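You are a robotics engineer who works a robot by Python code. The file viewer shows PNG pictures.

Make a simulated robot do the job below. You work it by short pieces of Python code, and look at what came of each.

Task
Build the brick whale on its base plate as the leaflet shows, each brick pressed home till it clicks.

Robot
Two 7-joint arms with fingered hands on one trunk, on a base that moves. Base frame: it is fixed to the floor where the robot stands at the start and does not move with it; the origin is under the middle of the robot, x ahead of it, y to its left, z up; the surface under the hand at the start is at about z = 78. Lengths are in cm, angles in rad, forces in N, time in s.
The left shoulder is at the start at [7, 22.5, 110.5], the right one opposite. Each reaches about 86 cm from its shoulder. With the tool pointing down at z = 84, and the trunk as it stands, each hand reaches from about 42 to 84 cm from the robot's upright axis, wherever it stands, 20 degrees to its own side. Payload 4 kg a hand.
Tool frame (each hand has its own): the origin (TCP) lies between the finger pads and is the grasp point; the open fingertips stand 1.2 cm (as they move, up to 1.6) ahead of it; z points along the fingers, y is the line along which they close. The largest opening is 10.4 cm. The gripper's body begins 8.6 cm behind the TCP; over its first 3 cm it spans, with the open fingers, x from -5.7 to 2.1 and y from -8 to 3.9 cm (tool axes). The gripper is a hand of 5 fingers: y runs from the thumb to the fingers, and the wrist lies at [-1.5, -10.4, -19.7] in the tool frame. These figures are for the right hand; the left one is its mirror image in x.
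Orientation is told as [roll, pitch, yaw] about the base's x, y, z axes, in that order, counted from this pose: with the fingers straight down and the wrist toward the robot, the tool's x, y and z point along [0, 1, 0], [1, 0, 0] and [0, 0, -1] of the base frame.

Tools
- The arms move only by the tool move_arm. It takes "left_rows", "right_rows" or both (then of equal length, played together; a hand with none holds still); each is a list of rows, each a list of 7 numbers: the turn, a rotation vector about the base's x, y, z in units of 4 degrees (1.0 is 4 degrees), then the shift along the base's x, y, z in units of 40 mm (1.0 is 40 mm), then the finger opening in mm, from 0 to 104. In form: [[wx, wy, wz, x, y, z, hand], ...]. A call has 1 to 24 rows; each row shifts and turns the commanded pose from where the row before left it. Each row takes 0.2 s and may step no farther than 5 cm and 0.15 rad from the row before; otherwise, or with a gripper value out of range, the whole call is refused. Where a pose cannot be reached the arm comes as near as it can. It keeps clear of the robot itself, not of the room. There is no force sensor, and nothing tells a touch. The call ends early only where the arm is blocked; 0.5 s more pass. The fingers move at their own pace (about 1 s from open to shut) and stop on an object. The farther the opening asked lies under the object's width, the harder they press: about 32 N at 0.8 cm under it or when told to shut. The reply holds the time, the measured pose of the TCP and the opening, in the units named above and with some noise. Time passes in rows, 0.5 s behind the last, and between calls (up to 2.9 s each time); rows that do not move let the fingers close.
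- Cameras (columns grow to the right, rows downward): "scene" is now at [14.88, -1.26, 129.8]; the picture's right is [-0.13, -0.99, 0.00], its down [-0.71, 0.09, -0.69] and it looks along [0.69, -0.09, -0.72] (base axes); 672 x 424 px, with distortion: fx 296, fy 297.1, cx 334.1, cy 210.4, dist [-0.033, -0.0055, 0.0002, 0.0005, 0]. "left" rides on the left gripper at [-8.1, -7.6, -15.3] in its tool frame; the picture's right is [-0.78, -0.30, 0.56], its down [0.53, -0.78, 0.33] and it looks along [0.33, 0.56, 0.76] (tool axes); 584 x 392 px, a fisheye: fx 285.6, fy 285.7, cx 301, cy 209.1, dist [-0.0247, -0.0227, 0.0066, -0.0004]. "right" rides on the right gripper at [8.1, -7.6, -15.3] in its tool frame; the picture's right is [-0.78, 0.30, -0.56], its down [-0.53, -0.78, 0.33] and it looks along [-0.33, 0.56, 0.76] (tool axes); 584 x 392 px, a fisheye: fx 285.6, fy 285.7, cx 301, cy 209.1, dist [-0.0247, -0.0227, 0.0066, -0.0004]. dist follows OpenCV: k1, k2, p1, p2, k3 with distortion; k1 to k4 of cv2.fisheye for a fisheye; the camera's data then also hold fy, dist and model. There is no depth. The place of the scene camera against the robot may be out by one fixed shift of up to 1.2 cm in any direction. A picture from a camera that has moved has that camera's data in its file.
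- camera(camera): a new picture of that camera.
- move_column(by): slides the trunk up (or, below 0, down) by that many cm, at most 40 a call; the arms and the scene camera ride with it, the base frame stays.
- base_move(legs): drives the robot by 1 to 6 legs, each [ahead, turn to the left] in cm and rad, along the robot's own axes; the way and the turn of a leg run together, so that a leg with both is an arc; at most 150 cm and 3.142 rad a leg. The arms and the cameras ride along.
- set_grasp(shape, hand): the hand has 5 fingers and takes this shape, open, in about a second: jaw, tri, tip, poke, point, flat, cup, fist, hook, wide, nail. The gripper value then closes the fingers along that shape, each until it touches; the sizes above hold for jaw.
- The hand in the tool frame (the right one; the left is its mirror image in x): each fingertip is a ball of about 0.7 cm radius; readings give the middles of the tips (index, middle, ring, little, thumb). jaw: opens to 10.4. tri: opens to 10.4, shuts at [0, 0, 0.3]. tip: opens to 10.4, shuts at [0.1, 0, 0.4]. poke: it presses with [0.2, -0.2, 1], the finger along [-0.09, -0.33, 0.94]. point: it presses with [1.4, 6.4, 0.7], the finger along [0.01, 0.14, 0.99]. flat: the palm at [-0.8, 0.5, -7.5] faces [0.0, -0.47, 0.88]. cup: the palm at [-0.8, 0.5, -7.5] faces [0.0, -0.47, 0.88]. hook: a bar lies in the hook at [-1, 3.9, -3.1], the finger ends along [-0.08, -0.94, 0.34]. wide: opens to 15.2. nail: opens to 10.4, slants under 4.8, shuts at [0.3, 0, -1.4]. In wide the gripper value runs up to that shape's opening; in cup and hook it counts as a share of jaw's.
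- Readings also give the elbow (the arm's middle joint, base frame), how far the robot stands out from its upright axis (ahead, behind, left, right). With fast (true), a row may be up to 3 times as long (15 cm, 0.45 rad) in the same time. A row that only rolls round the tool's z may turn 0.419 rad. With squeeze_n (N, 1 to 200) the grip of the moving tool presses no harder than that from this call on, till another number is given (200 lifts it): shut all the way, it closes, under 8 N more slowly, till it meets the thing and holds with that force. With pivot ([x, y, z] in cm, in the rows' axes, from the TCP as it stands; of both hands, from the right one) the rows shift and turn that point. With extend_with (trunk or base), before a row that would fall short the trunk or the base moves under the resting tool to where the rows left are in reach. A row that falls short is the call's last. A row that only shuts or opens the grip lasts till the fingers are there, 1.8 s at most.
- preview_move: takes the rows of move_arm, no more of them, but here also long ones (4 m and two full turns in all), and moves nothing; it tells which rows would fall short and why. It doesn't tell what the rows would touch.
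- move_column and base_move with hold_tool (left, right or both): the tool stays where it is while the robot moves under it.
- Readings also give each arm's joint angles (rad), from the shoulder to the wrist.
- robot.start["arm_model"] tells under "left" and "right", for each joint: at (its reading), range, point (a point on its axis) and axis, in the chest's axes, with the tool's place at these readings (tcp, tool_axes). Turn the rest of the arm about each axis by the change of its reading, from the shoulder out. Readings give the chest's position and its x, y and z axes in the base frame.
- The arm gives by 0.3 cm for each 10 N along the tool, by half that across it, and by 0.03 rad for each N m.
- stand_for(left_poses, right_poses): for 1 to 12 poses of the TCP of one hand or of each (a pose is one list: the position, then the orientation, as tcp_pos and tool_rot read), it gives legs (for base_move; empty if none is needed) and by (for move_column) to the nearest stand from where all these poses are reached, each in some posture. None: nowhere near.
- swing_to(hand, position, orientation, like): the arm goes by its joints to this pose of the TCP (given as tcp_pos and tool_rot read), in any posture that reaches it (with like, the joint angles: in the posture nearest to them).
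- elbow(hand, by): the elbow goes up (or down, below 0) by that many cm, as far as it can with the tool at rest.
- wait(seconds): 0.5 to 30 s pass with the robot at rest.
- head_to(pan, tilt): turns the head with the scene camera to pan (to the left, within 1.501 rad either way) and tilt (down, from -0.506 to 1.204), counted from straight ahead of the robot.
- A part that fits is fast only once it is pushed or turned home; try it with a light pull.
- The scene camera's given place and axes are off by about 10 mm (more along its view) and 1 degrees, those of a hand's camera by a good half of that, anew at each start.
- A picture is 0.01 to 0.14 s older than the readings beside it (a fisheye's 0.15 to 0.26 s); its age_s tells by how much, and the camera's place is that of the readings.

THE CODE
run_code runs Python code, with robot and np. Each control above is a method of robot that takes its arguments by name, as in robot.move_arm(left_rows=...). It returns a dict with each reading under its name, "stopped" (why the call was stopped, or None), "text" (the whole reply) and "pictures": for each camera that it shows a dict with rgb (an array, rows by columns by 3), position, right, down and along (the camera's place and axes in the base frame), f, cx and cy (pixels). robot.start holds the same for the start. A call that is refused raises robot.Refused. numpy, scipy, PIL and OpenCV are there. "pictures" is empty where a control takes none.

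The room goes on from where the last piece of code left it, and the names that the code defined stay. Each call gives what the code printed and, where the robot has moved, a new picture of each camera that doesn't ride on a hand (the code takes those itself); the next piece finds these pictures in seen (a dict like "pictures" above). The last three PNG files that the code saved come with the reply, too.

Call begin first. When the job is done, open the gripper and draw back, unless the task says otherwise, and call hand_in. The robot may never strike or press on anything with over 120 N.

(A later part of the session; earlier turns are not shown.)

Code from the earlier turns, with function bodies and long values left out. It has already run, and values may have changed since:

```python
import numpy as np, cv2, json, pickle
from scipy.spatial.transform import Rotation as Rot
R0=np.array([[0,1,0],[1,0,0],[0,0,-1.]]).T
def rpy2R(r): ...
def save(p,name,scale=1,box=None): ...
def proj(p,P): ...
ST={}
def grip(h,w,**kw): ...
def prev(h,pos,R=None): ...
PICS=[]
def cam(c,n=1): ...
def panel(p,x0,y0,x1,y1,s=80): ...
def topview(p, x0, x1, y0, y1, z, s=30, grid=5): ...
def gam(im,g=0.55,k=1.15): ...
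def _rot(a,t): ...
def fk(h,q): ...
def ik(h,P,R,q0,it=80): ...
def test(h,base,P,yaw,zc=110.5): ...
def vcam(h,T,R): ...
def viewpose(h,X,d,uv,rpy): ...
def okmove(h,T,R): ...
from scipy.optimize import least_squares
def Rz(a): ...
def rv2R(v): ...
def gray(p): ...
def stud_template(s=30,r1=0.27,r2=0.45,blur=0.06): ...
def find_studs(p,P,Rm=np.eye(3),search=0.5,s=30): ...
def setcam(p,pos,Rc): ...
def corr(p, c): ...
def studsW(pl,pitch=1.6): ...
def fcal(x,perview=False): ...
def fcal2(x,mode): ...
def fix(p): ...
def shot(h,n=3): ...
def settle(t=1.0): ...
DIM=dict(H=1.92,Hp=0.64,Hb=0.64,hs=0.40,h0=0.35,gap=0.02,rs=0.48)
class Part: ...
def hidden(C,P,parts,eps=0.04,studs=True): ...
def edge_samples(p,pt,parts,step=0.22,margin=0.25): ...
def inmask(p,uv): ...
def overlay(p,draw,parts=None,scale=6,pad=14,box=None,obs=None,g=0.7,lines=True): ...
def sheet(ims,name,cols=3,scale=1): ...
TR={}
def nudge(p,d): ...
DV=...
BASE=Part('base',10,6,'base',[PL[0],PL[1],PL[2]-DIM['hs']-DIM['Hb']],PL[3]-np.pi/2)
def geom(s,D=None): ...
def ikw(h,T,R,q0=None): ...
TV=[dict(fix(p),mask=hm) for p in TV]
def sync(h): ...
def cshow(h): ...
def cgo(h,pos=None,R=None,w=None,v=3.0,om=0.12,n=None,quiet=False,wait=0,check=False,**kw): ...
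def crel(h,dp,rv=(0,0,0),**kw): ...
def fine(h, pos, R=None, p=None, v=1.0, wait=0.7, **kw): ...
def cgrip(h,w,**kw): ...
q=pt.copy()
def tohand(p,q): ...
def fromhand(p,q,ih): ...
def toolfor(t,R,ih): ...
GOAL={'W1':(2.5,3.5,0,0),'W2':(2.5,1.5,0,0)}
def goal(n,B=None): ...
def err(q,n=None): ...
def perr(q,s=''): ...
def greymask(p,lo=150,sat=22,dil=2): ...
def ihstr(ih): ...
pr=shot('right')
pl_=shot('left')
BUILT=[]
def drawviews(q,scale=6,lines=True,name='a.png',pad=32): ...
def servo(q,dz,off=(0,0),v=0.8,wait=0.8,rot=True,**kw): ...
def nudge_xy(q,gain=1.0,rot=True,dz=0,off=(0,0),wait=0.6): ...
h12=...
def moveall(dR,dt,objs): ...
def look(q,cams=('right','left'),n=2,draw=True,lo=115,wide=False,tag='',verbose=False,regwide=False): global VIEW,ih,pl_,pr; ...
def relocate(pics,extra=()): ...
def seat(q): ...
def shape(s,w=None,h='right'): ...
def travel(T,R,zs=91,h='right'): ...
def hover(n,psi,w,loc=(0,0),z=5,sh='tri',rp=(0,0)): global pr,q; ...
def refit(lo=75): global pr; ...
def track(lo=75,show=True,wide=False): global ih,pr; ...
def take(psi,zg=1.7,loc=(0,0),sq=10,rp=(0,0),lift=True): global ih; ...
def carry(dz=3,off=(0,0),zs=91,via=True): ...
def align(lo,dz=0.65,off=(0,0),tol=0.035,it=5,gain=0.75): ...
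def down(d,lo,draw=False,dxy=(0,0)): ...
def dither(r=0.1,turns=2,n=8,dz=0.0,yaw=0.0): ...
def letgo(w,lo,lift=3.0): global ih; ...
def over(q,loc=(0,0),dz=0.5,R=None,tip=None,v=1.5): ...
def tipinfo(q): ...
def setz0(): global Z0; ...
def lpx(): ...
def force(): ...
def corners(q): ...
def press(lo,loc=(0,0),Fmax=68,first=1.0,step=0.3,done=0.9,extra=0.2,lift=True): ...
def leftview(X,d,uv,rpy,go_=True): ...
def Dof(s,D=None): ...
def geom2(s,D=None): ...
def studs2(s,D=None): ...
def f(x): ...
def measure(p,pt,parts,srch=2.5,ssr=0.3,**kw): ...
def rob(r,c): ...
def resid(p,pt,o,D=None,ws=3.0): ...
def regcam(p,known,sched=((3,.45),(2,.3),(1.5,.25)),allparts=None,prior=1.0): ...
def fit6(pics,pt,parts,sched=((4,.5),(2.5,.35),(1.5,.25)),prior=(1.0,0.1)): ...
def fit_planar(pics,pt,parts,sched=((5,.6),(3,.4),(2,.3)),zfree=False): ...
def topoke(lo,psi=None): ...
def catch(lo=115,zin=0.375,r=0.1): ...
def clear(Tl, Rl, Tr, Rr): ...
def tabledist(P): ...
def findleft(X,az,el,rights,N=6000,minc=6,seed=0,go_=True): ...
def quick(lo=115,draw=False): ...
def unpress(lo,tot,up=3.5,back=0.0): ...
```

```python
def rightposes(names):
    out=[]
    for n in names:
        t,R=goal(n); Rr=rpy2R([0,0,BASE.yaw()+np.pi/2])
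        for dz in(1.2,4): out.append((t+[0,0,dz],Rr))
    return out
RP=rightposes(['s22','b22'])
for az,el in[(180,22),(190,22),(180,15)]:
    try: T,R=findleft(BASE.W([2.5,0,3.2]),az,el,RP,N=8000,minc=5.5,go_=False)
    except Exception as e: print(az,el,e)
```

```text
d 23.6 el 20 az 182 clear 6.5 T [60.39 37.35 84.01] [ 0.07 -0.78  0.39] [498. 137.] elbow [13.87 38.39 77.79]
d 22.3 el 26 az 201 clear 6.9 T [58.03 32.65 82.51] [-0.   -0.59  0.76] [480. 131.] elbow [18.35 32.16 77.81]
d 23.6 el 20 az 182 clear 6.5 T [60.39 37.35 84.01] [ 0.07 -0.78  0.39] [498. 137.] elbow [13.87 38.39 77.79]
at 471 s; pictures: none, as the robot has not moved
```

```python
T,R=findleft(BASE.W([2.5,0,3.2]),180,22,RP,N=8000,minc=5.5,go_=False)
crel('left',[0,0,5],v=2,quiet=True); cgo('left',T+[0,0,2],R,check=True,v=2,quiet=True); cgo('left',T,R,wait=0.8,v=1)
cgo('right',[68,-10,92],[0,0,-0.5],check=True,quiet=True)
carry(3.0,(0.4,0))
look(q,n=2); save(pl_,'b.png',1.5)
```

```text
d 23.6 el 20 az 182 clear 6.5 T [60.39 37.35 84.01] [ 0.07 -0.78  0.39] [498. 137.] elbow [13.87 38.39 77.79]
left at [60.38 37.48 83.83] [0.064, -0.778, 0.387] | off cmd [-0.01  0.13 -0.18] [-0.003, -0.004, -0.003] w 0.0 q [-0.0, 0.2, -0.4, 2.2, -0.8, -1.0, 0.8]
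tool [71.55 24.76 85.27] [-0.    0.    0.02]
right at [71.77 24.97 85.35] [0.002, 0.003, 0.02] | off cmd [0.22 0.21 0.08] [0.007, -0.001, 0.0] w 2.64 q [1.6, 0.1, -1.7, 1.3, 0.9, -1.3, 1.5]
 right  0.11; left  0.17; base 71.35 26.38 0.027 fit (0.087, [(62, 2), (35, 0)]) in hand [-0.318, -0.16, 1.555] [0.006, -0.009, -0.004] w 2.64 dz -0.09
  ==> s22 off goal (i,j,z) mm [1.39, 1.36, 29.72] rot [0.005, 0.003, -0.013]
at 481 s; pictures: scene, a.png, b.png
```

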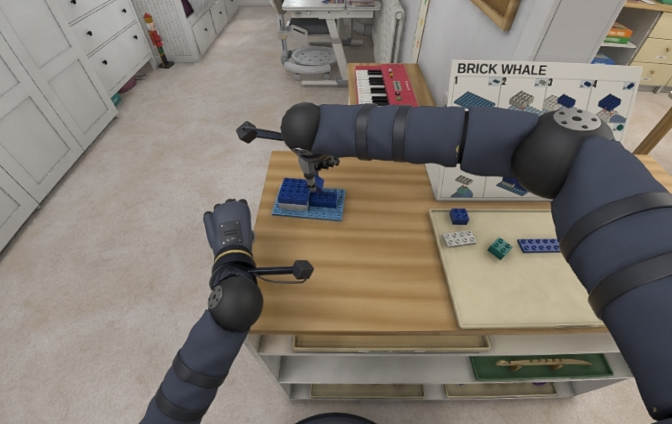

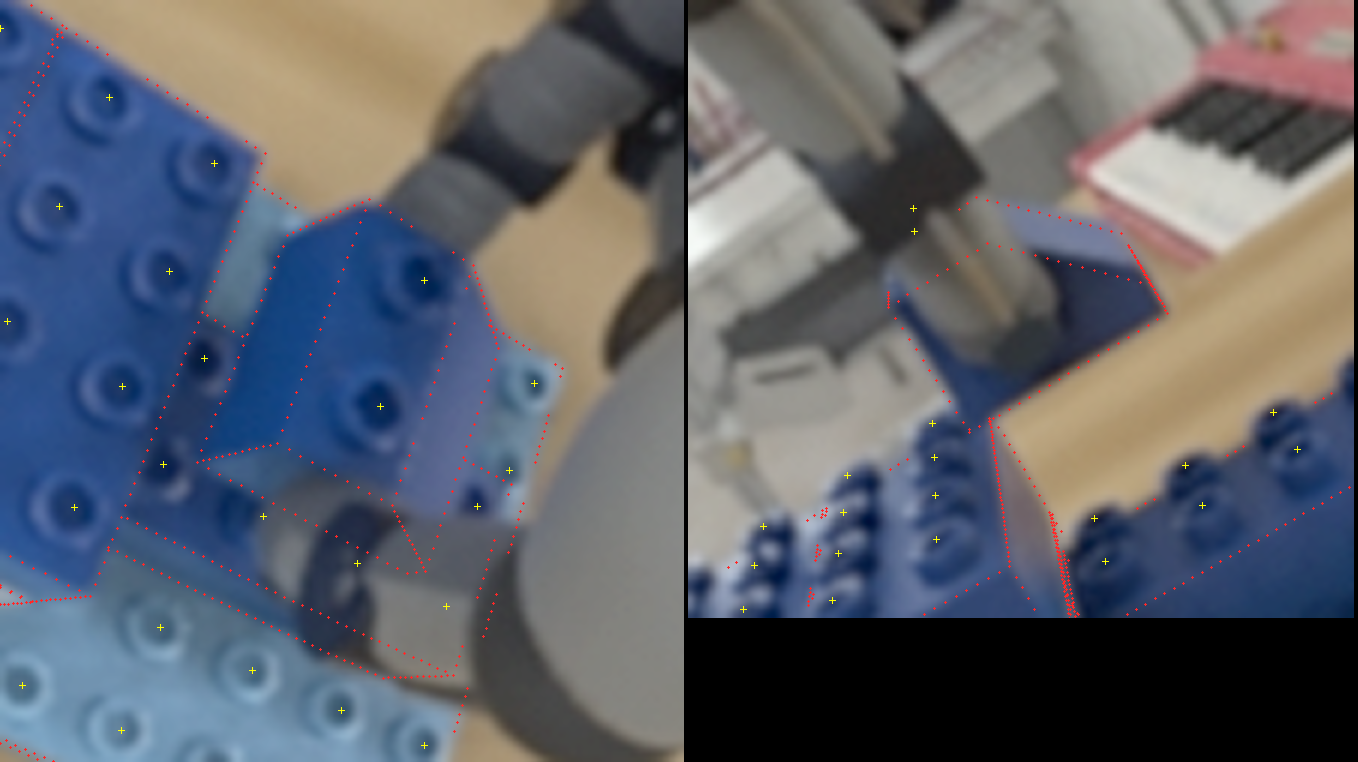

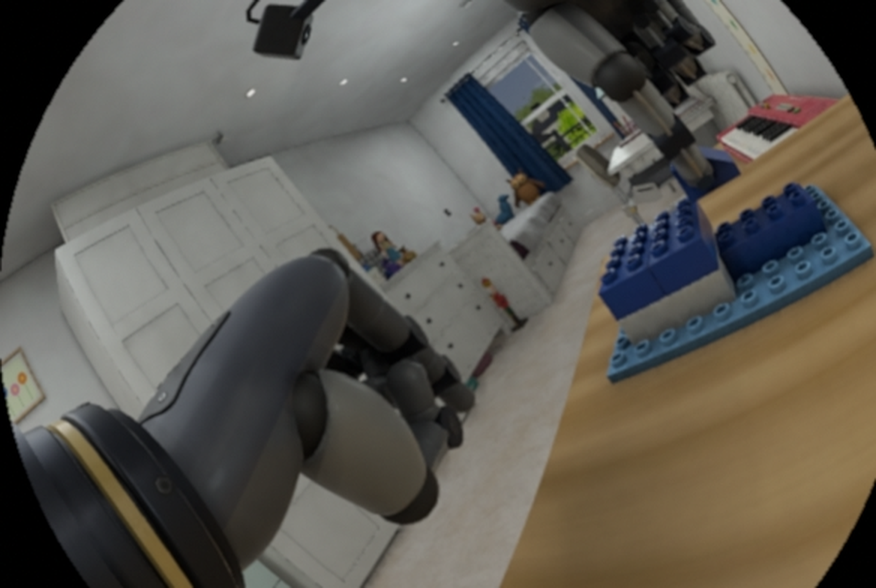

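```python
servo(q,2.6,(0.3,0)); look(q,draw=False)
servo(q,0.9,(0.25,0),v=0.5); look(q,draw=False)
print(align(115,off=(0.03,0),it=4)); drawviews(q,8)
```

```text
right  0.10; left  0.17; base 71.34 26.39 0.027 fit (0.108, [(64, 2), (38, 0)]) in hand [-0.323, -0.144, 1.537] [-0.0, -0.016, 0.005] w 2.64 dz -0.13
  ==> s22 off goal (i,j,z) mm [2.92, 0.78, 25.78] rot [0.007, -0.005, 0.011]
 right  0.11; left  0.18; base 71.35 26.36 0.027 fit (0.125, [(58, 2), (35, 0)]) in hand [-0.273, -0.28, 1.31] [-0.025, 0.015, -0.059] w 2.79 dz -0.09
  ==> s22 off goal (i,j,z) mm [1.49, -1.8, 11.66] rot [-0.035, -0.022, -0.063]
 right  0.12; left  0.16; base 71.40 26.33 0.027 fit (0.08, [(49, 2), (38, 0)]) in hand [-0.292, -0.37, 1.244] [-0.038, 0.028, -0.014] w 2.73 dz -0.10
  ==> s22 off goal (i,j,z) mm [0.77, -1.57, 8.36] rot [-0.017, -0.023, 0.03]
 right  0.13; left  0.18; base 71.34 26.38 0.027 fit (0.13, [(56, 2), (24, 0)]) in hand [-0.443, -0.263, 1.3] [-0.082, 0.01, 0.017] w 2.73 dz -0.07
  ==> s22 off goal (i,j,z) mm [2.49, 0.91, 6.61] rot [0.001, -0.05, 0.042]
 right  0.14; left  0.18; base 71.33 26.39 0.028 fit (0.127, [(50, 2), (35, 0)]) in hand [-0.453, -0.198, 1.352] [-0.108, 0.016, -0.026] w 2.54 dz -0.06
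  ==> s22 off goal (i,j,z) mm [1.57, 1.08, 6.22] rot [-0.005, -0.036, -0.038]
 right  0.15; left  0.18; base 71.36 26.33 0.027 fit (0.124, [(39, 2), (39, 0)]) in hand [-0.381, -0.352, 1.169] [-0.127, 0.036, -0.007] w 2.58 dz -0.09
  ==> s22 off goal (i,j,z) mm [-0.22, -1.86, 7.76] rot [-0.027, -0.029, 0.014]
False
at 490 s; pictures: scene, a.png
```

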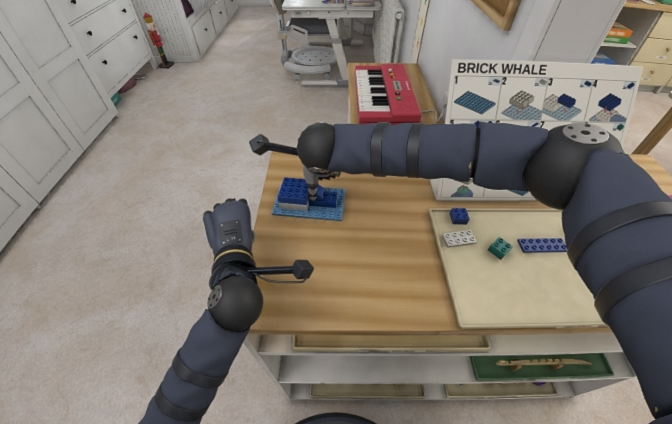

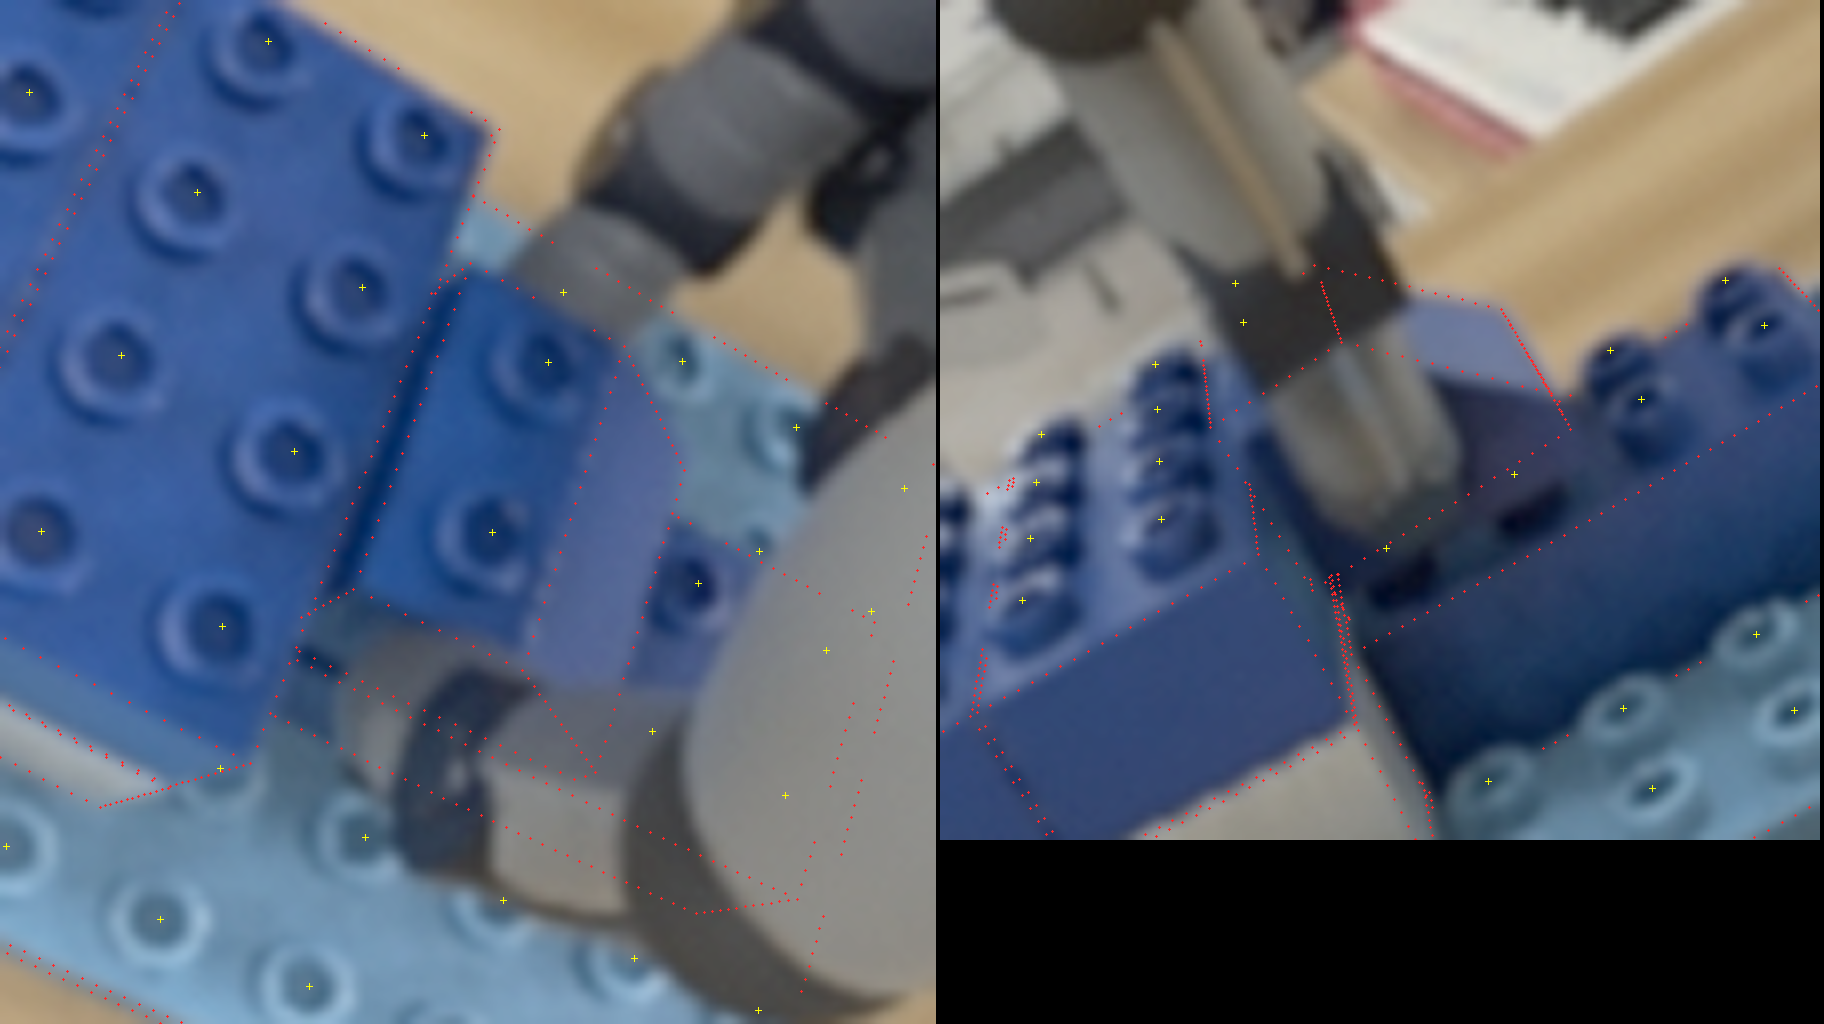

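```python
for k in range(3):
    settle(0.7); print([ST['right_fingertips'][k] for k in(0,4)],ST['right_tool_rot'])
look(q,n=4,draw=False)
ims=[]
for p in VIEW:
    u=proj(p,q.W([0,0,0.8]))[0].astype(int); box=(u[0]-48,u[1]-48,u[0]+48,u[1]+48)
    ims.append(overlay(p,[q],[BASE]+BUILT+[q],9,box=box,lines=False,g=0.5))
for p,o in zip(VIEW,q.O):
    u=proj(p,q.W([0,0,0.8]))[0].astype(int); box=(u[0]-48,u[1]-48,u[0]+48,u[1]+48)
    ims.append(overlay(p,[q],[BASE]+BUILT+[q],9,box=box,obs=[o],g=0.5))
sheet(ims,'a.png',2)
```

```text
[[0.03, 1.84, 0.4], [-0.01, -2.32, 0.31]] [0.101, -0.01, 0.048]
[[0.03, 1.84, 0.4], [-0.01, -2.32, 0.31]] [0.101, -0.01, 0.048]
[[0.03, 1.84, 0.4], [-0.01, -2.32, 0.31]] [0.101, -0.01, 0.048]
 right  0.15; left  0.18; base 71.36 26.33 0.027 fit (0.126, [(41, 2), (39, 0)]) in hand [-0.381, -0.388, 1.157] [-0.129, 0.047, -0.011] w 2.58 dz -0.09
  ==> s22 off goal (i,j,z) mm [-0.16, -2.23, 7.92] rot [-0.038, -0.032, 0.011]
at 492 s; pictures: scene, a.png
```

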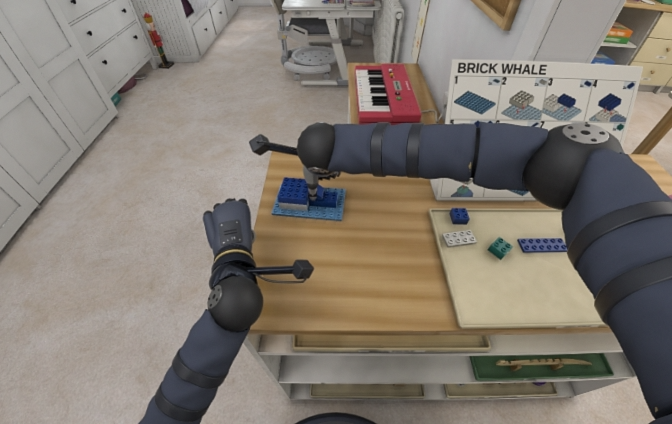

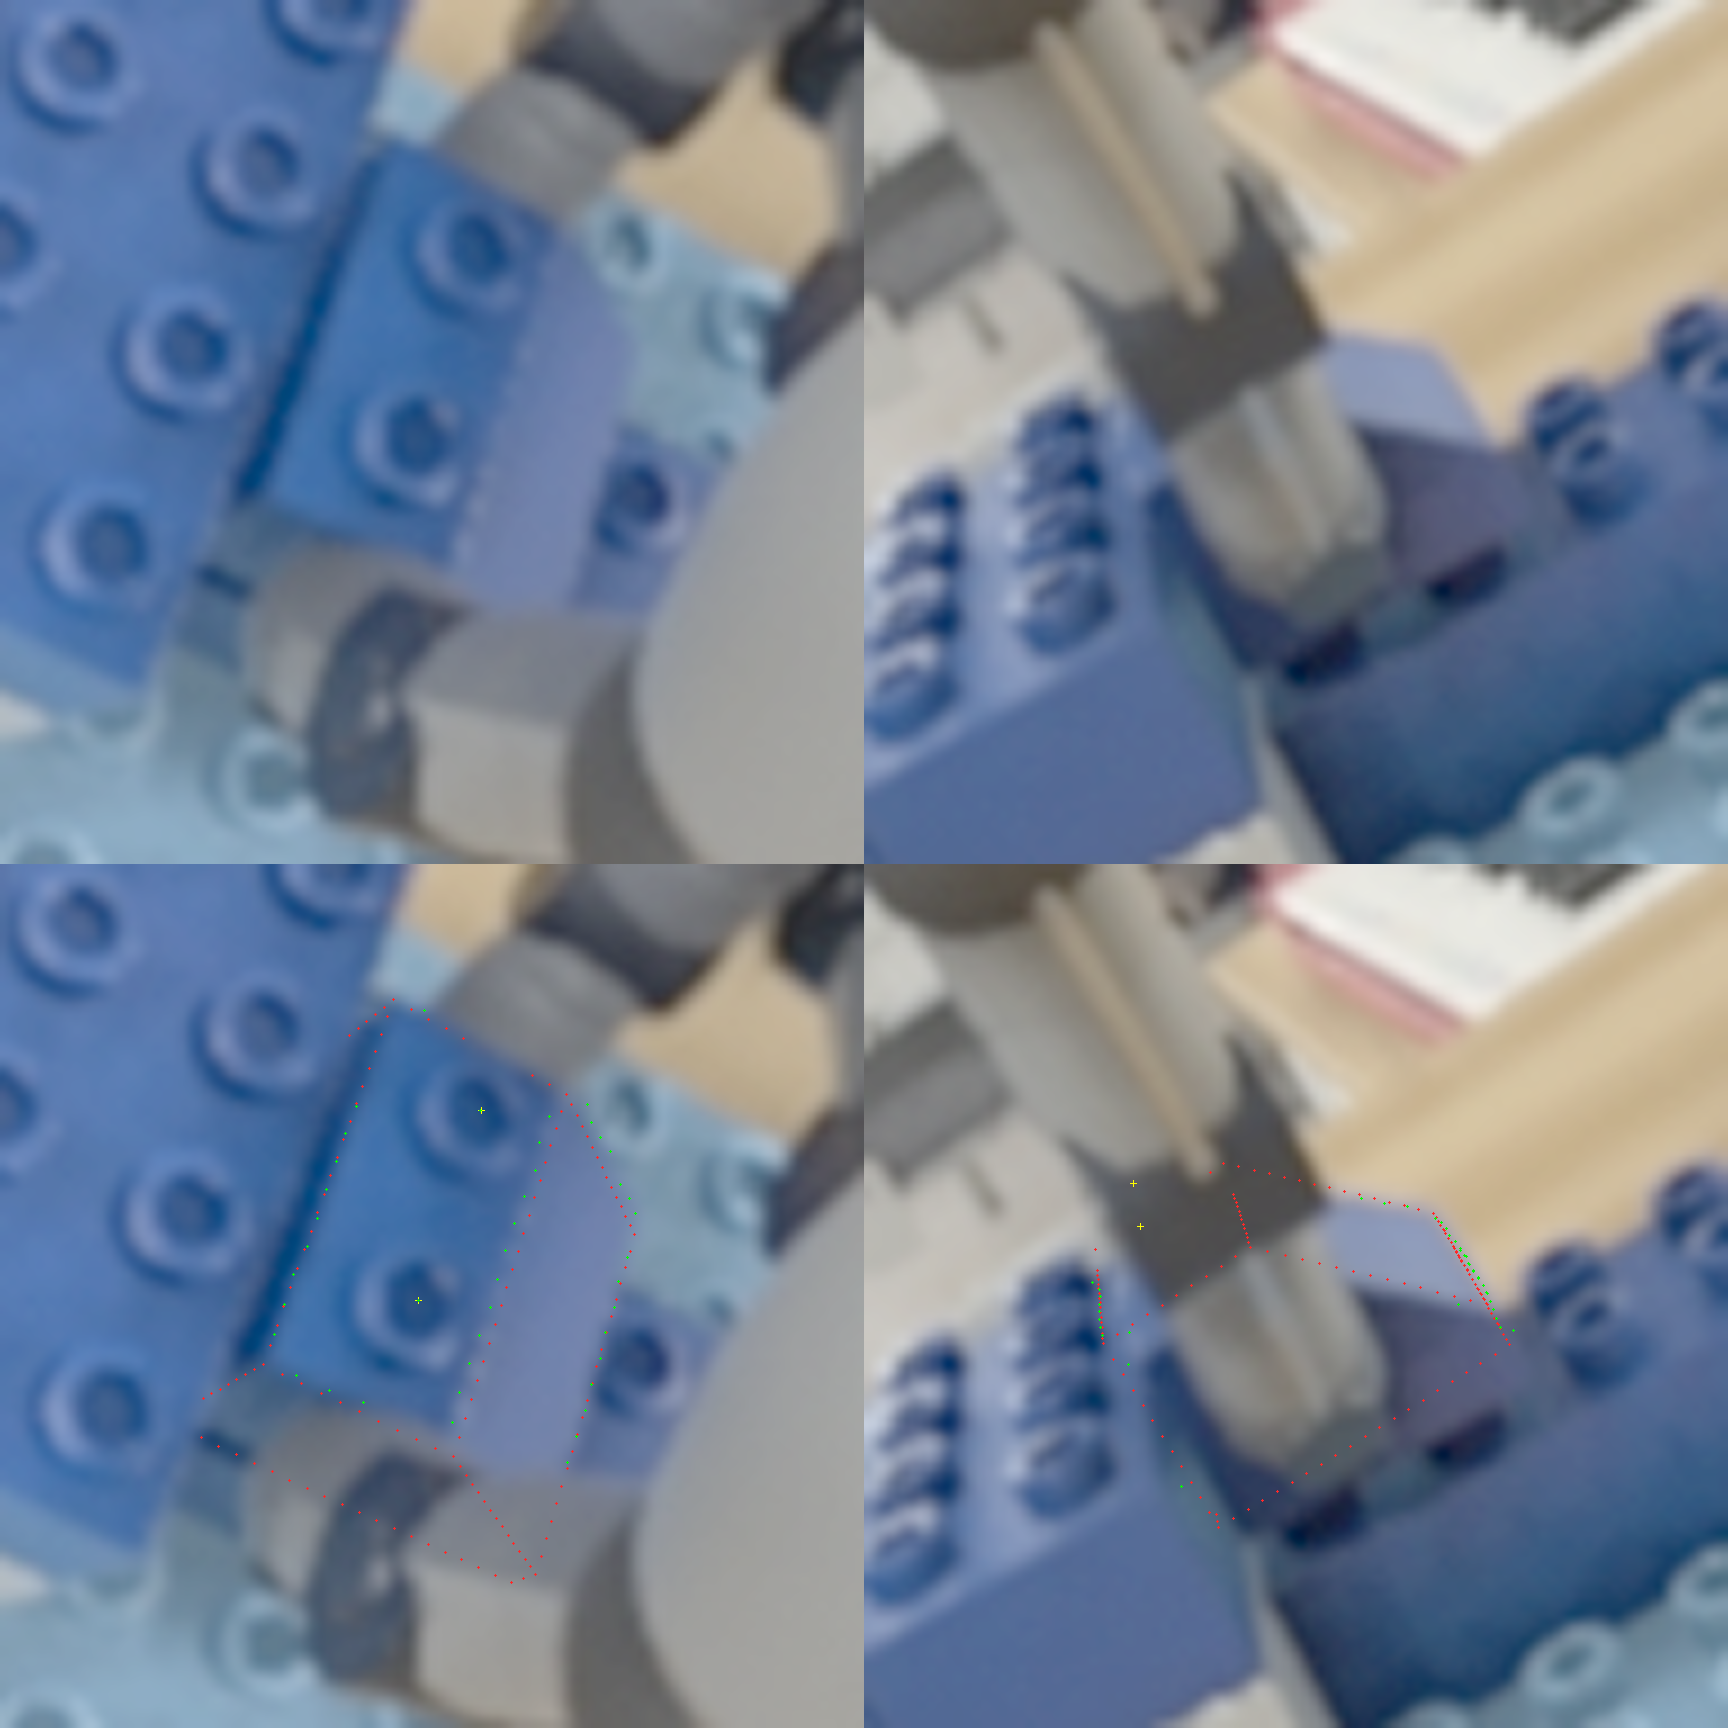

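```python
def geom(s,D=None):
    D=D or DIM; a=s.nx*0.8-D['gap']; b=s.ny*0.8-D['gap']; h=s.h(D)-D['bev']; z0=D['bev']
    prof=[(-b,z0),(b,z0),(b,h),(D.get('yr',0),h),(-b,D['h0'])] if s.kind=='slope' else [(-b,z0),(b,z0),(b,h),(-b,h)]
    n=len(prof); V=np.array([(x,y,z) for x in(-a,a) for y,z in prof])
    E=[(k,(k+1)%n) for k in range(n)]+[(n+k,n+(k+1)%n) for k in range(n)]+[(k,n+k) for k in range(n)]
    pl=[(-1,0,0,a),(1,0,0,a)]
    for k in range(n):
        (y0,z0),(y1,z1)=prof[k],prof[(k+1)%n]; nn=np.array([z1-z0,-(y1-y0)]); nn/=np.linalg.norm(nn); pl.append((0,nn[0],nn[1],nn[0]*y0+nn[1]*z0))
    return V,np.array(E),np.array(pl,float)
_geom=geom
ph=[p for p in PICS if p['cam']=='left' and 480<p['st']['clock']<483.5]; print([(p['id'],p['st']['clock']) for p in ph])
cur=[nudge(p,d) for p,d in zip(TV,DV)]
ims=[]
for p,n in[(cur[5],'S2'),(cur[3],'S2'),(cur[3],'S1'),(cur[4],'S1'),(cur[4],'S2')]:
    z=TR[n]; u=proj(p,z.W([0,0,0.8]))[0].astype(int); box=(u[0]-40,u[1]-40,u[0]+40,u[1]+40)
    ims.append(overlay(p,[z],[z],7,box=box,g=0.5))
p=fix(ph[0]); u=proj(p,goal('s22')[0]+[0,-0.2,3.8])[0].astype(int); ims.append(overlay(p,[q],[q],14,box=(u[0]-20,u[1]-20,u[0]+20,u[1]+20),g=0.5,lines=False))
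sheet(ims,'a.png',3)
```

```text
[(332, 481.4), (334, 482.9)]
at 492 s; pictures: a.png
```

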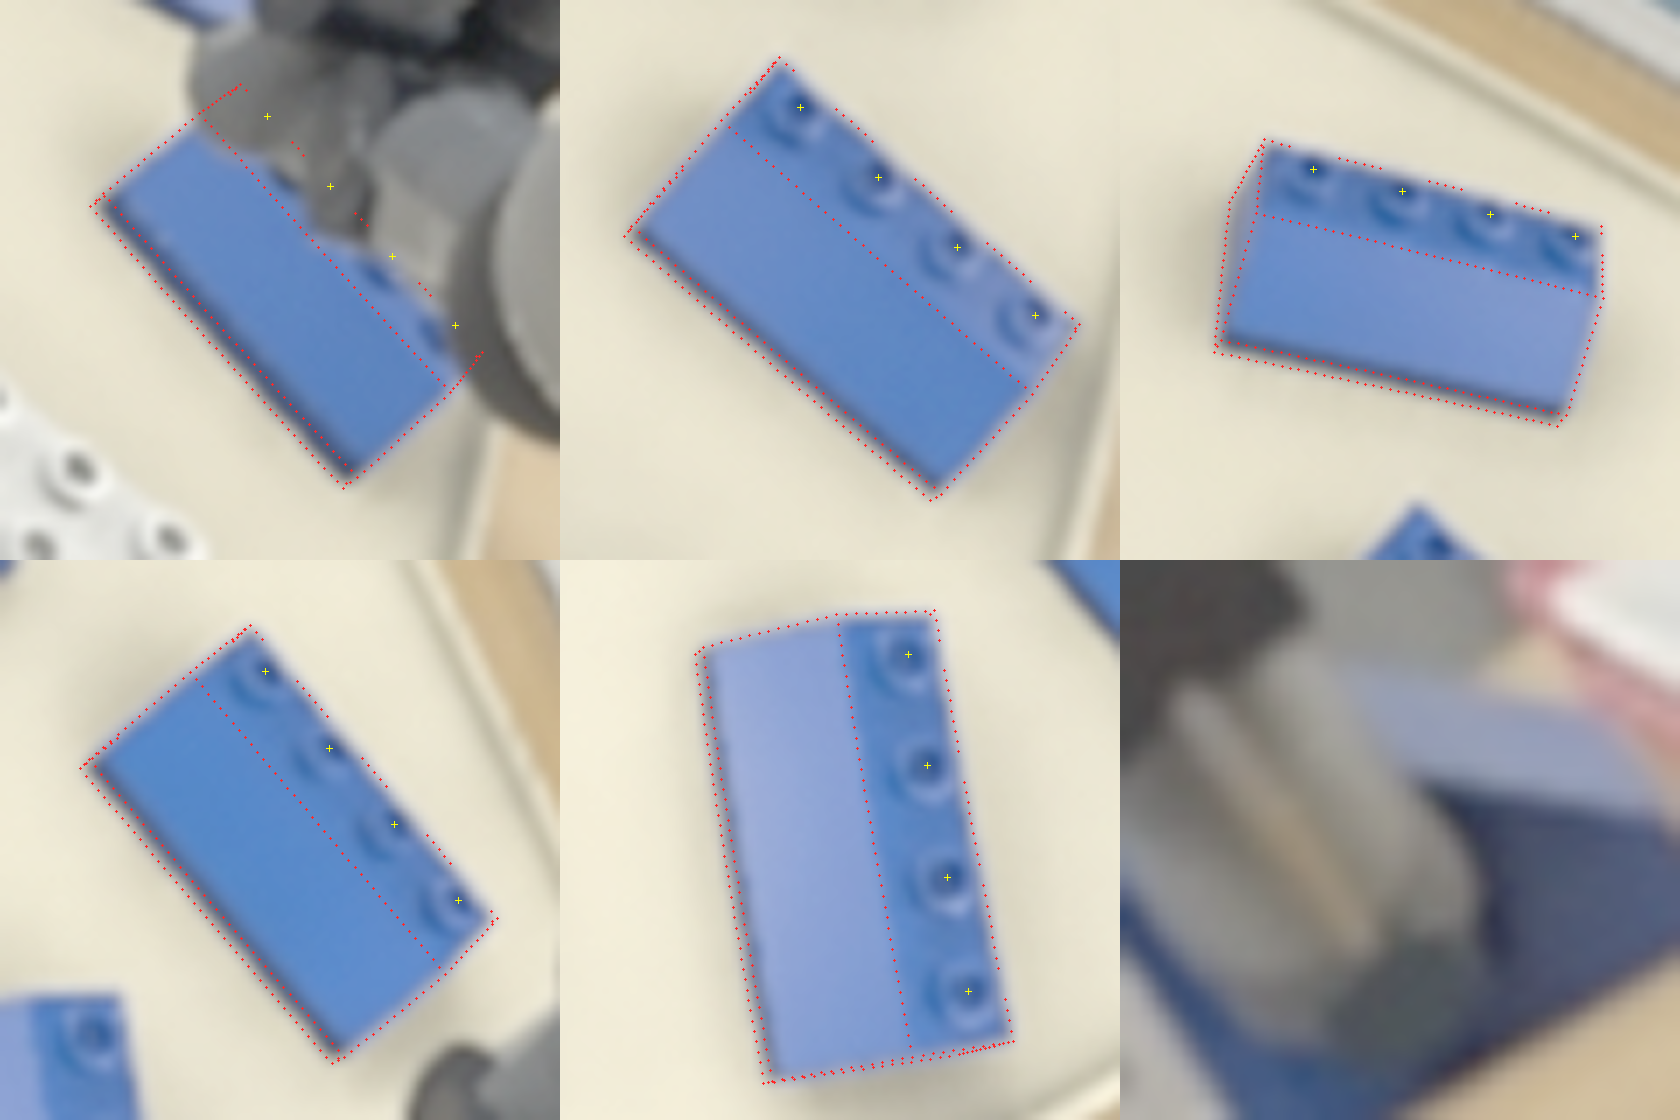

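```python
DIM['h0']=0.62; DIM['yr']=0.0
pp=[]
for i in(331,332):
    p=fix(PICS[i]); p['mask']=greymask(p,115); pp.append(p)
z=q.copy(); fromhand(pp[0],z,(np.array([-0.318,-0.16,1.555]),R0.T@Rot.from_euler('xyz',[0.006,-0.009,-0.004]).as_matrix()))
pp=[regcam(p,[BASE]+BUILT,allparts=[BASE]+BUILT+[z])[0] for p in pp]
print(fit6(pp,z,[BASE]+BUILT+[z]),z,ihstr(tohand(pp[0],z)))
t0,Rz0=z.t.copy(),z.R.copy()
def f(x):
    D=dict(DIM); D['h0']=x[6]; D['yr']=x[7]; z.t=t0+x[:3]; z.R=rv2R(x[3:6])@Rz0
    return np.concatenate([resid(p,z,o,D) for p,o in zip(pp,z.O)])
s=least_squares(f,np.r_[np.zeros(6),0.62,0]); f(s.x); print(np.round(s.x,3).tolist(),np.median(abs(s.fun)),ihstr(tohand(pp[0],z)))
DIM['h0']=float(s.x[6]); DIM['yr']=float(s.x[7])
ih0=tohand(pp[0],z)
allp=[BASE]+BUILT+[q]
for dzz,ro in[(0,0),(0,-0.08),(-0.15,-0.1),(0.1,-0.05)]:
    fromhand(pr,q,ih0); q.t=q.t-[0,0,dzz]; q.R=rv2R([ro,0,0])@q.R
    m=fit6(VIEW,q,allp,sched=((2.5,.5),(2,.35),(1.5,.25))); print(m,ihstr(tohand(pr,q))); perr(q)
def zoom(name='a.png',half=48,sc=9,g=0.5):
    ims=[]
    for ln in(False,True):
        for p,o in zip(VIEW,q.O):
            u=proj(p,q.W([0,0,q.h()/2]))[0].astype(int); box=(max(0,u[0]-half),max(0,u[1]-half),u[0]+half,u[1]+half)
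            ims.append(overlay(p,[q],[BASE]+BUILT+[q],sc,box=box,lines=ln,obs=[o] if ln else None,g=g))
    sheet(ims,name,len(VIEW))
zoom()
```

```text
(0.088, [(65, 2), (34, 0)]) s22 t=[71.521 24.612 83.637] rpy=[0.007 0.001 0.012] in hand [-0.303, -0.18, 1.554] [0.011, -0.003, -0.006]
[-0.01, 0.008, -0.009, 0.005, 0.006, 0.001, 0.725, 0.06] 0.08461460333305769 in hand [-0.295, -0.19, 1.563] [0.016, 0.003, -0.005]
(0.095, [(41, 2), (33, 0)]) in hand [-0.394, -0.201, 1.417] [-0.087, 0.018, 0.007]
 s22 off goal (i,j,z) mm [-0.31, -0.34, 5.33] rot [-0.007, 0.011, 0.026]
(0.138, [(34, 2), (35, 0)]) in hand [-0.289, -0.366, 1.252] [-0.079, 0.047, -0.008]
 s22 off goal (i,j,z) mm [-1.17, -2.02, 7.06] rot [-0.038, 0.018, 0.013]
(0.137, [(36, 2), (34, 0)]) in hand [-0.286, -0.364, 1.247] [-0.079, 0.045, -0.008]
 s22 off goal (i,j,z) mm [-1.19, -2.0, 7.11] rot [-0.036, 0.019, 0.013]
(0.094, [(40, 2), (35, 0)]) in hand [-0.397, -0.205, 1.42] [-0.087, 0.02, 0.006]
 s22 off goal (i,j,z) mm [-0.29, -0.38, 5.29] rot [-0.01, 0.01, 0.025]
at 492 s; pictures: a.png
```

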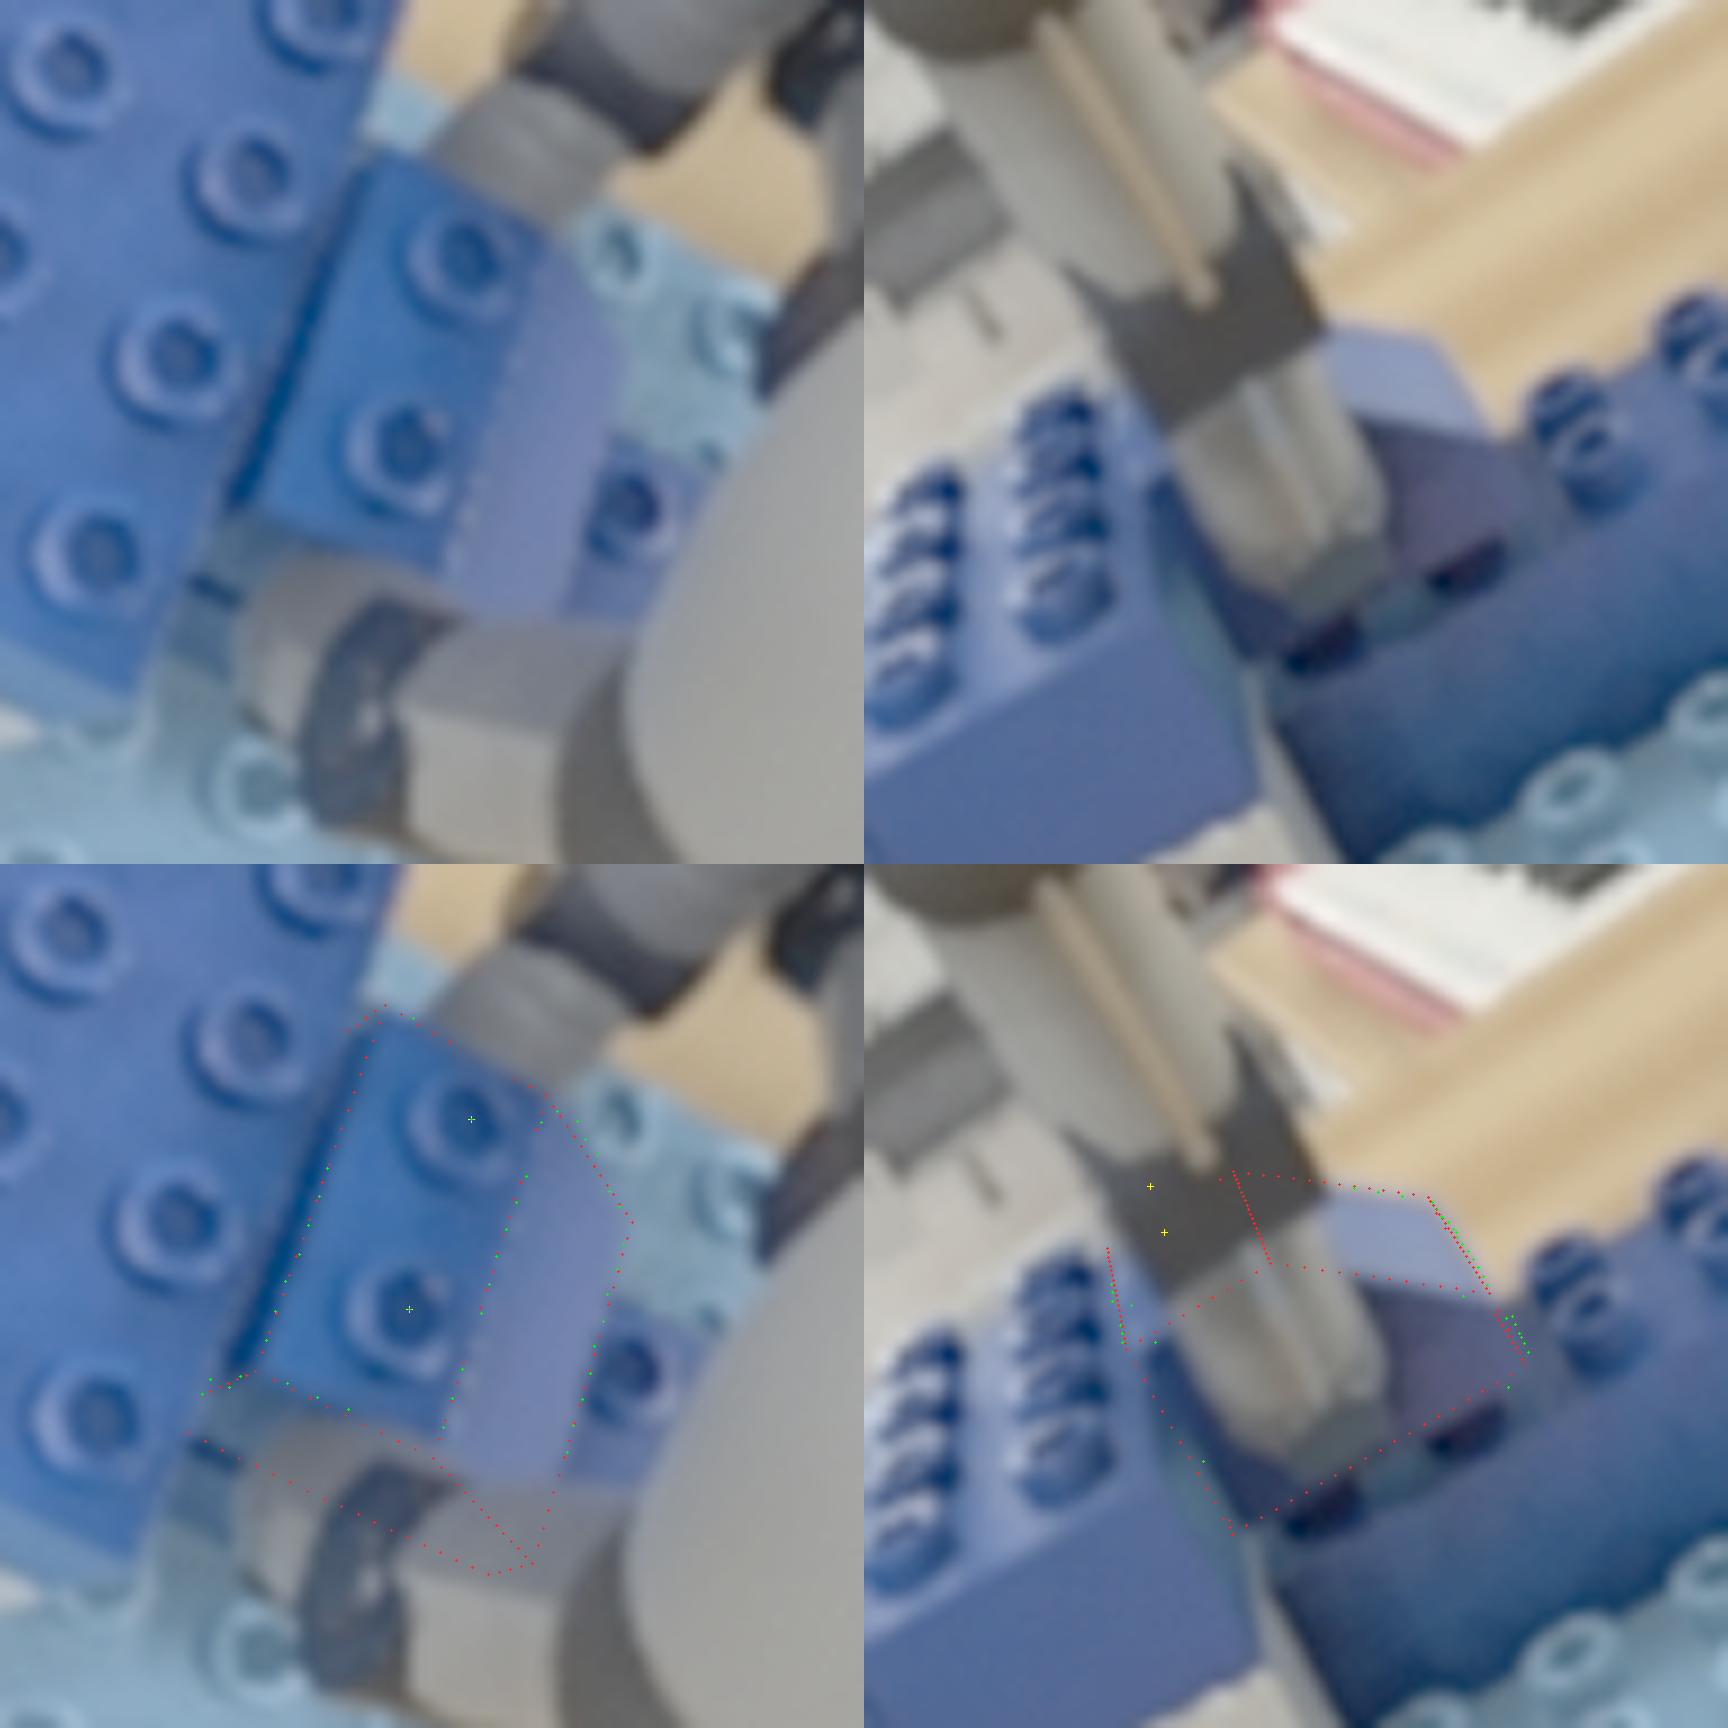

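```python
exec(h12.replace("else ((4,.5),(2.5,.35),(1.5,.25))","else ((2.5,.5),(2,.35),(1.5,.25))").replace("greymask(p,lo)","greymask(p,lo,SAT)"))
SAT=14
ih=tohand(pr,q); setz0()
look(q,draw=False,n=3)
down(0.2,115); dither(0.08); look(q,n=3,draw=False); print(force()); zoom()
```

```text
right  0.15; left  0.18; base 71.36 26.33 0.027 fit (0.092, [(50, 2), (41, 0)]) in hand [-0.455, -0.077, 1.524] [-0.09, -0.006, 0.022] w 2.58 dz -0.09
  ==> s22 off goal (i,j,z) mm [0.18, 0.92, 4.19] rot [0.017, 0.008, 0.038]
 right  0.15; left  0.19; base 71.36 26.32 0.026 fit (0.097, [(40, 2), (42, 0)]) in hand [-0.498, -0.116, 1.497] [-0.107, 0.02, 0.004] w 2.59 dz 0.05
  ==> s22 off goal (i,j,z) mm [0.39, 0.64, 3.81] rot [-0.009, -0.009, 0.023]
 right  0.15; left  0.19; base 71.33 26.24 0.033 fit (0.077, [(39, 2), (35, 0)]) in hand [-0.437, -0.065, 1.511] [-0.083, -0.021, 0.015] w 2.67 dz 0.01
  ==> s22 off goal (i,j,z) mm [-0.19, 0.73, 3.34] rot [0.032, 0.015, 0.023]
3.265681441741227
at 497 s; pictures: scene, a.png
```

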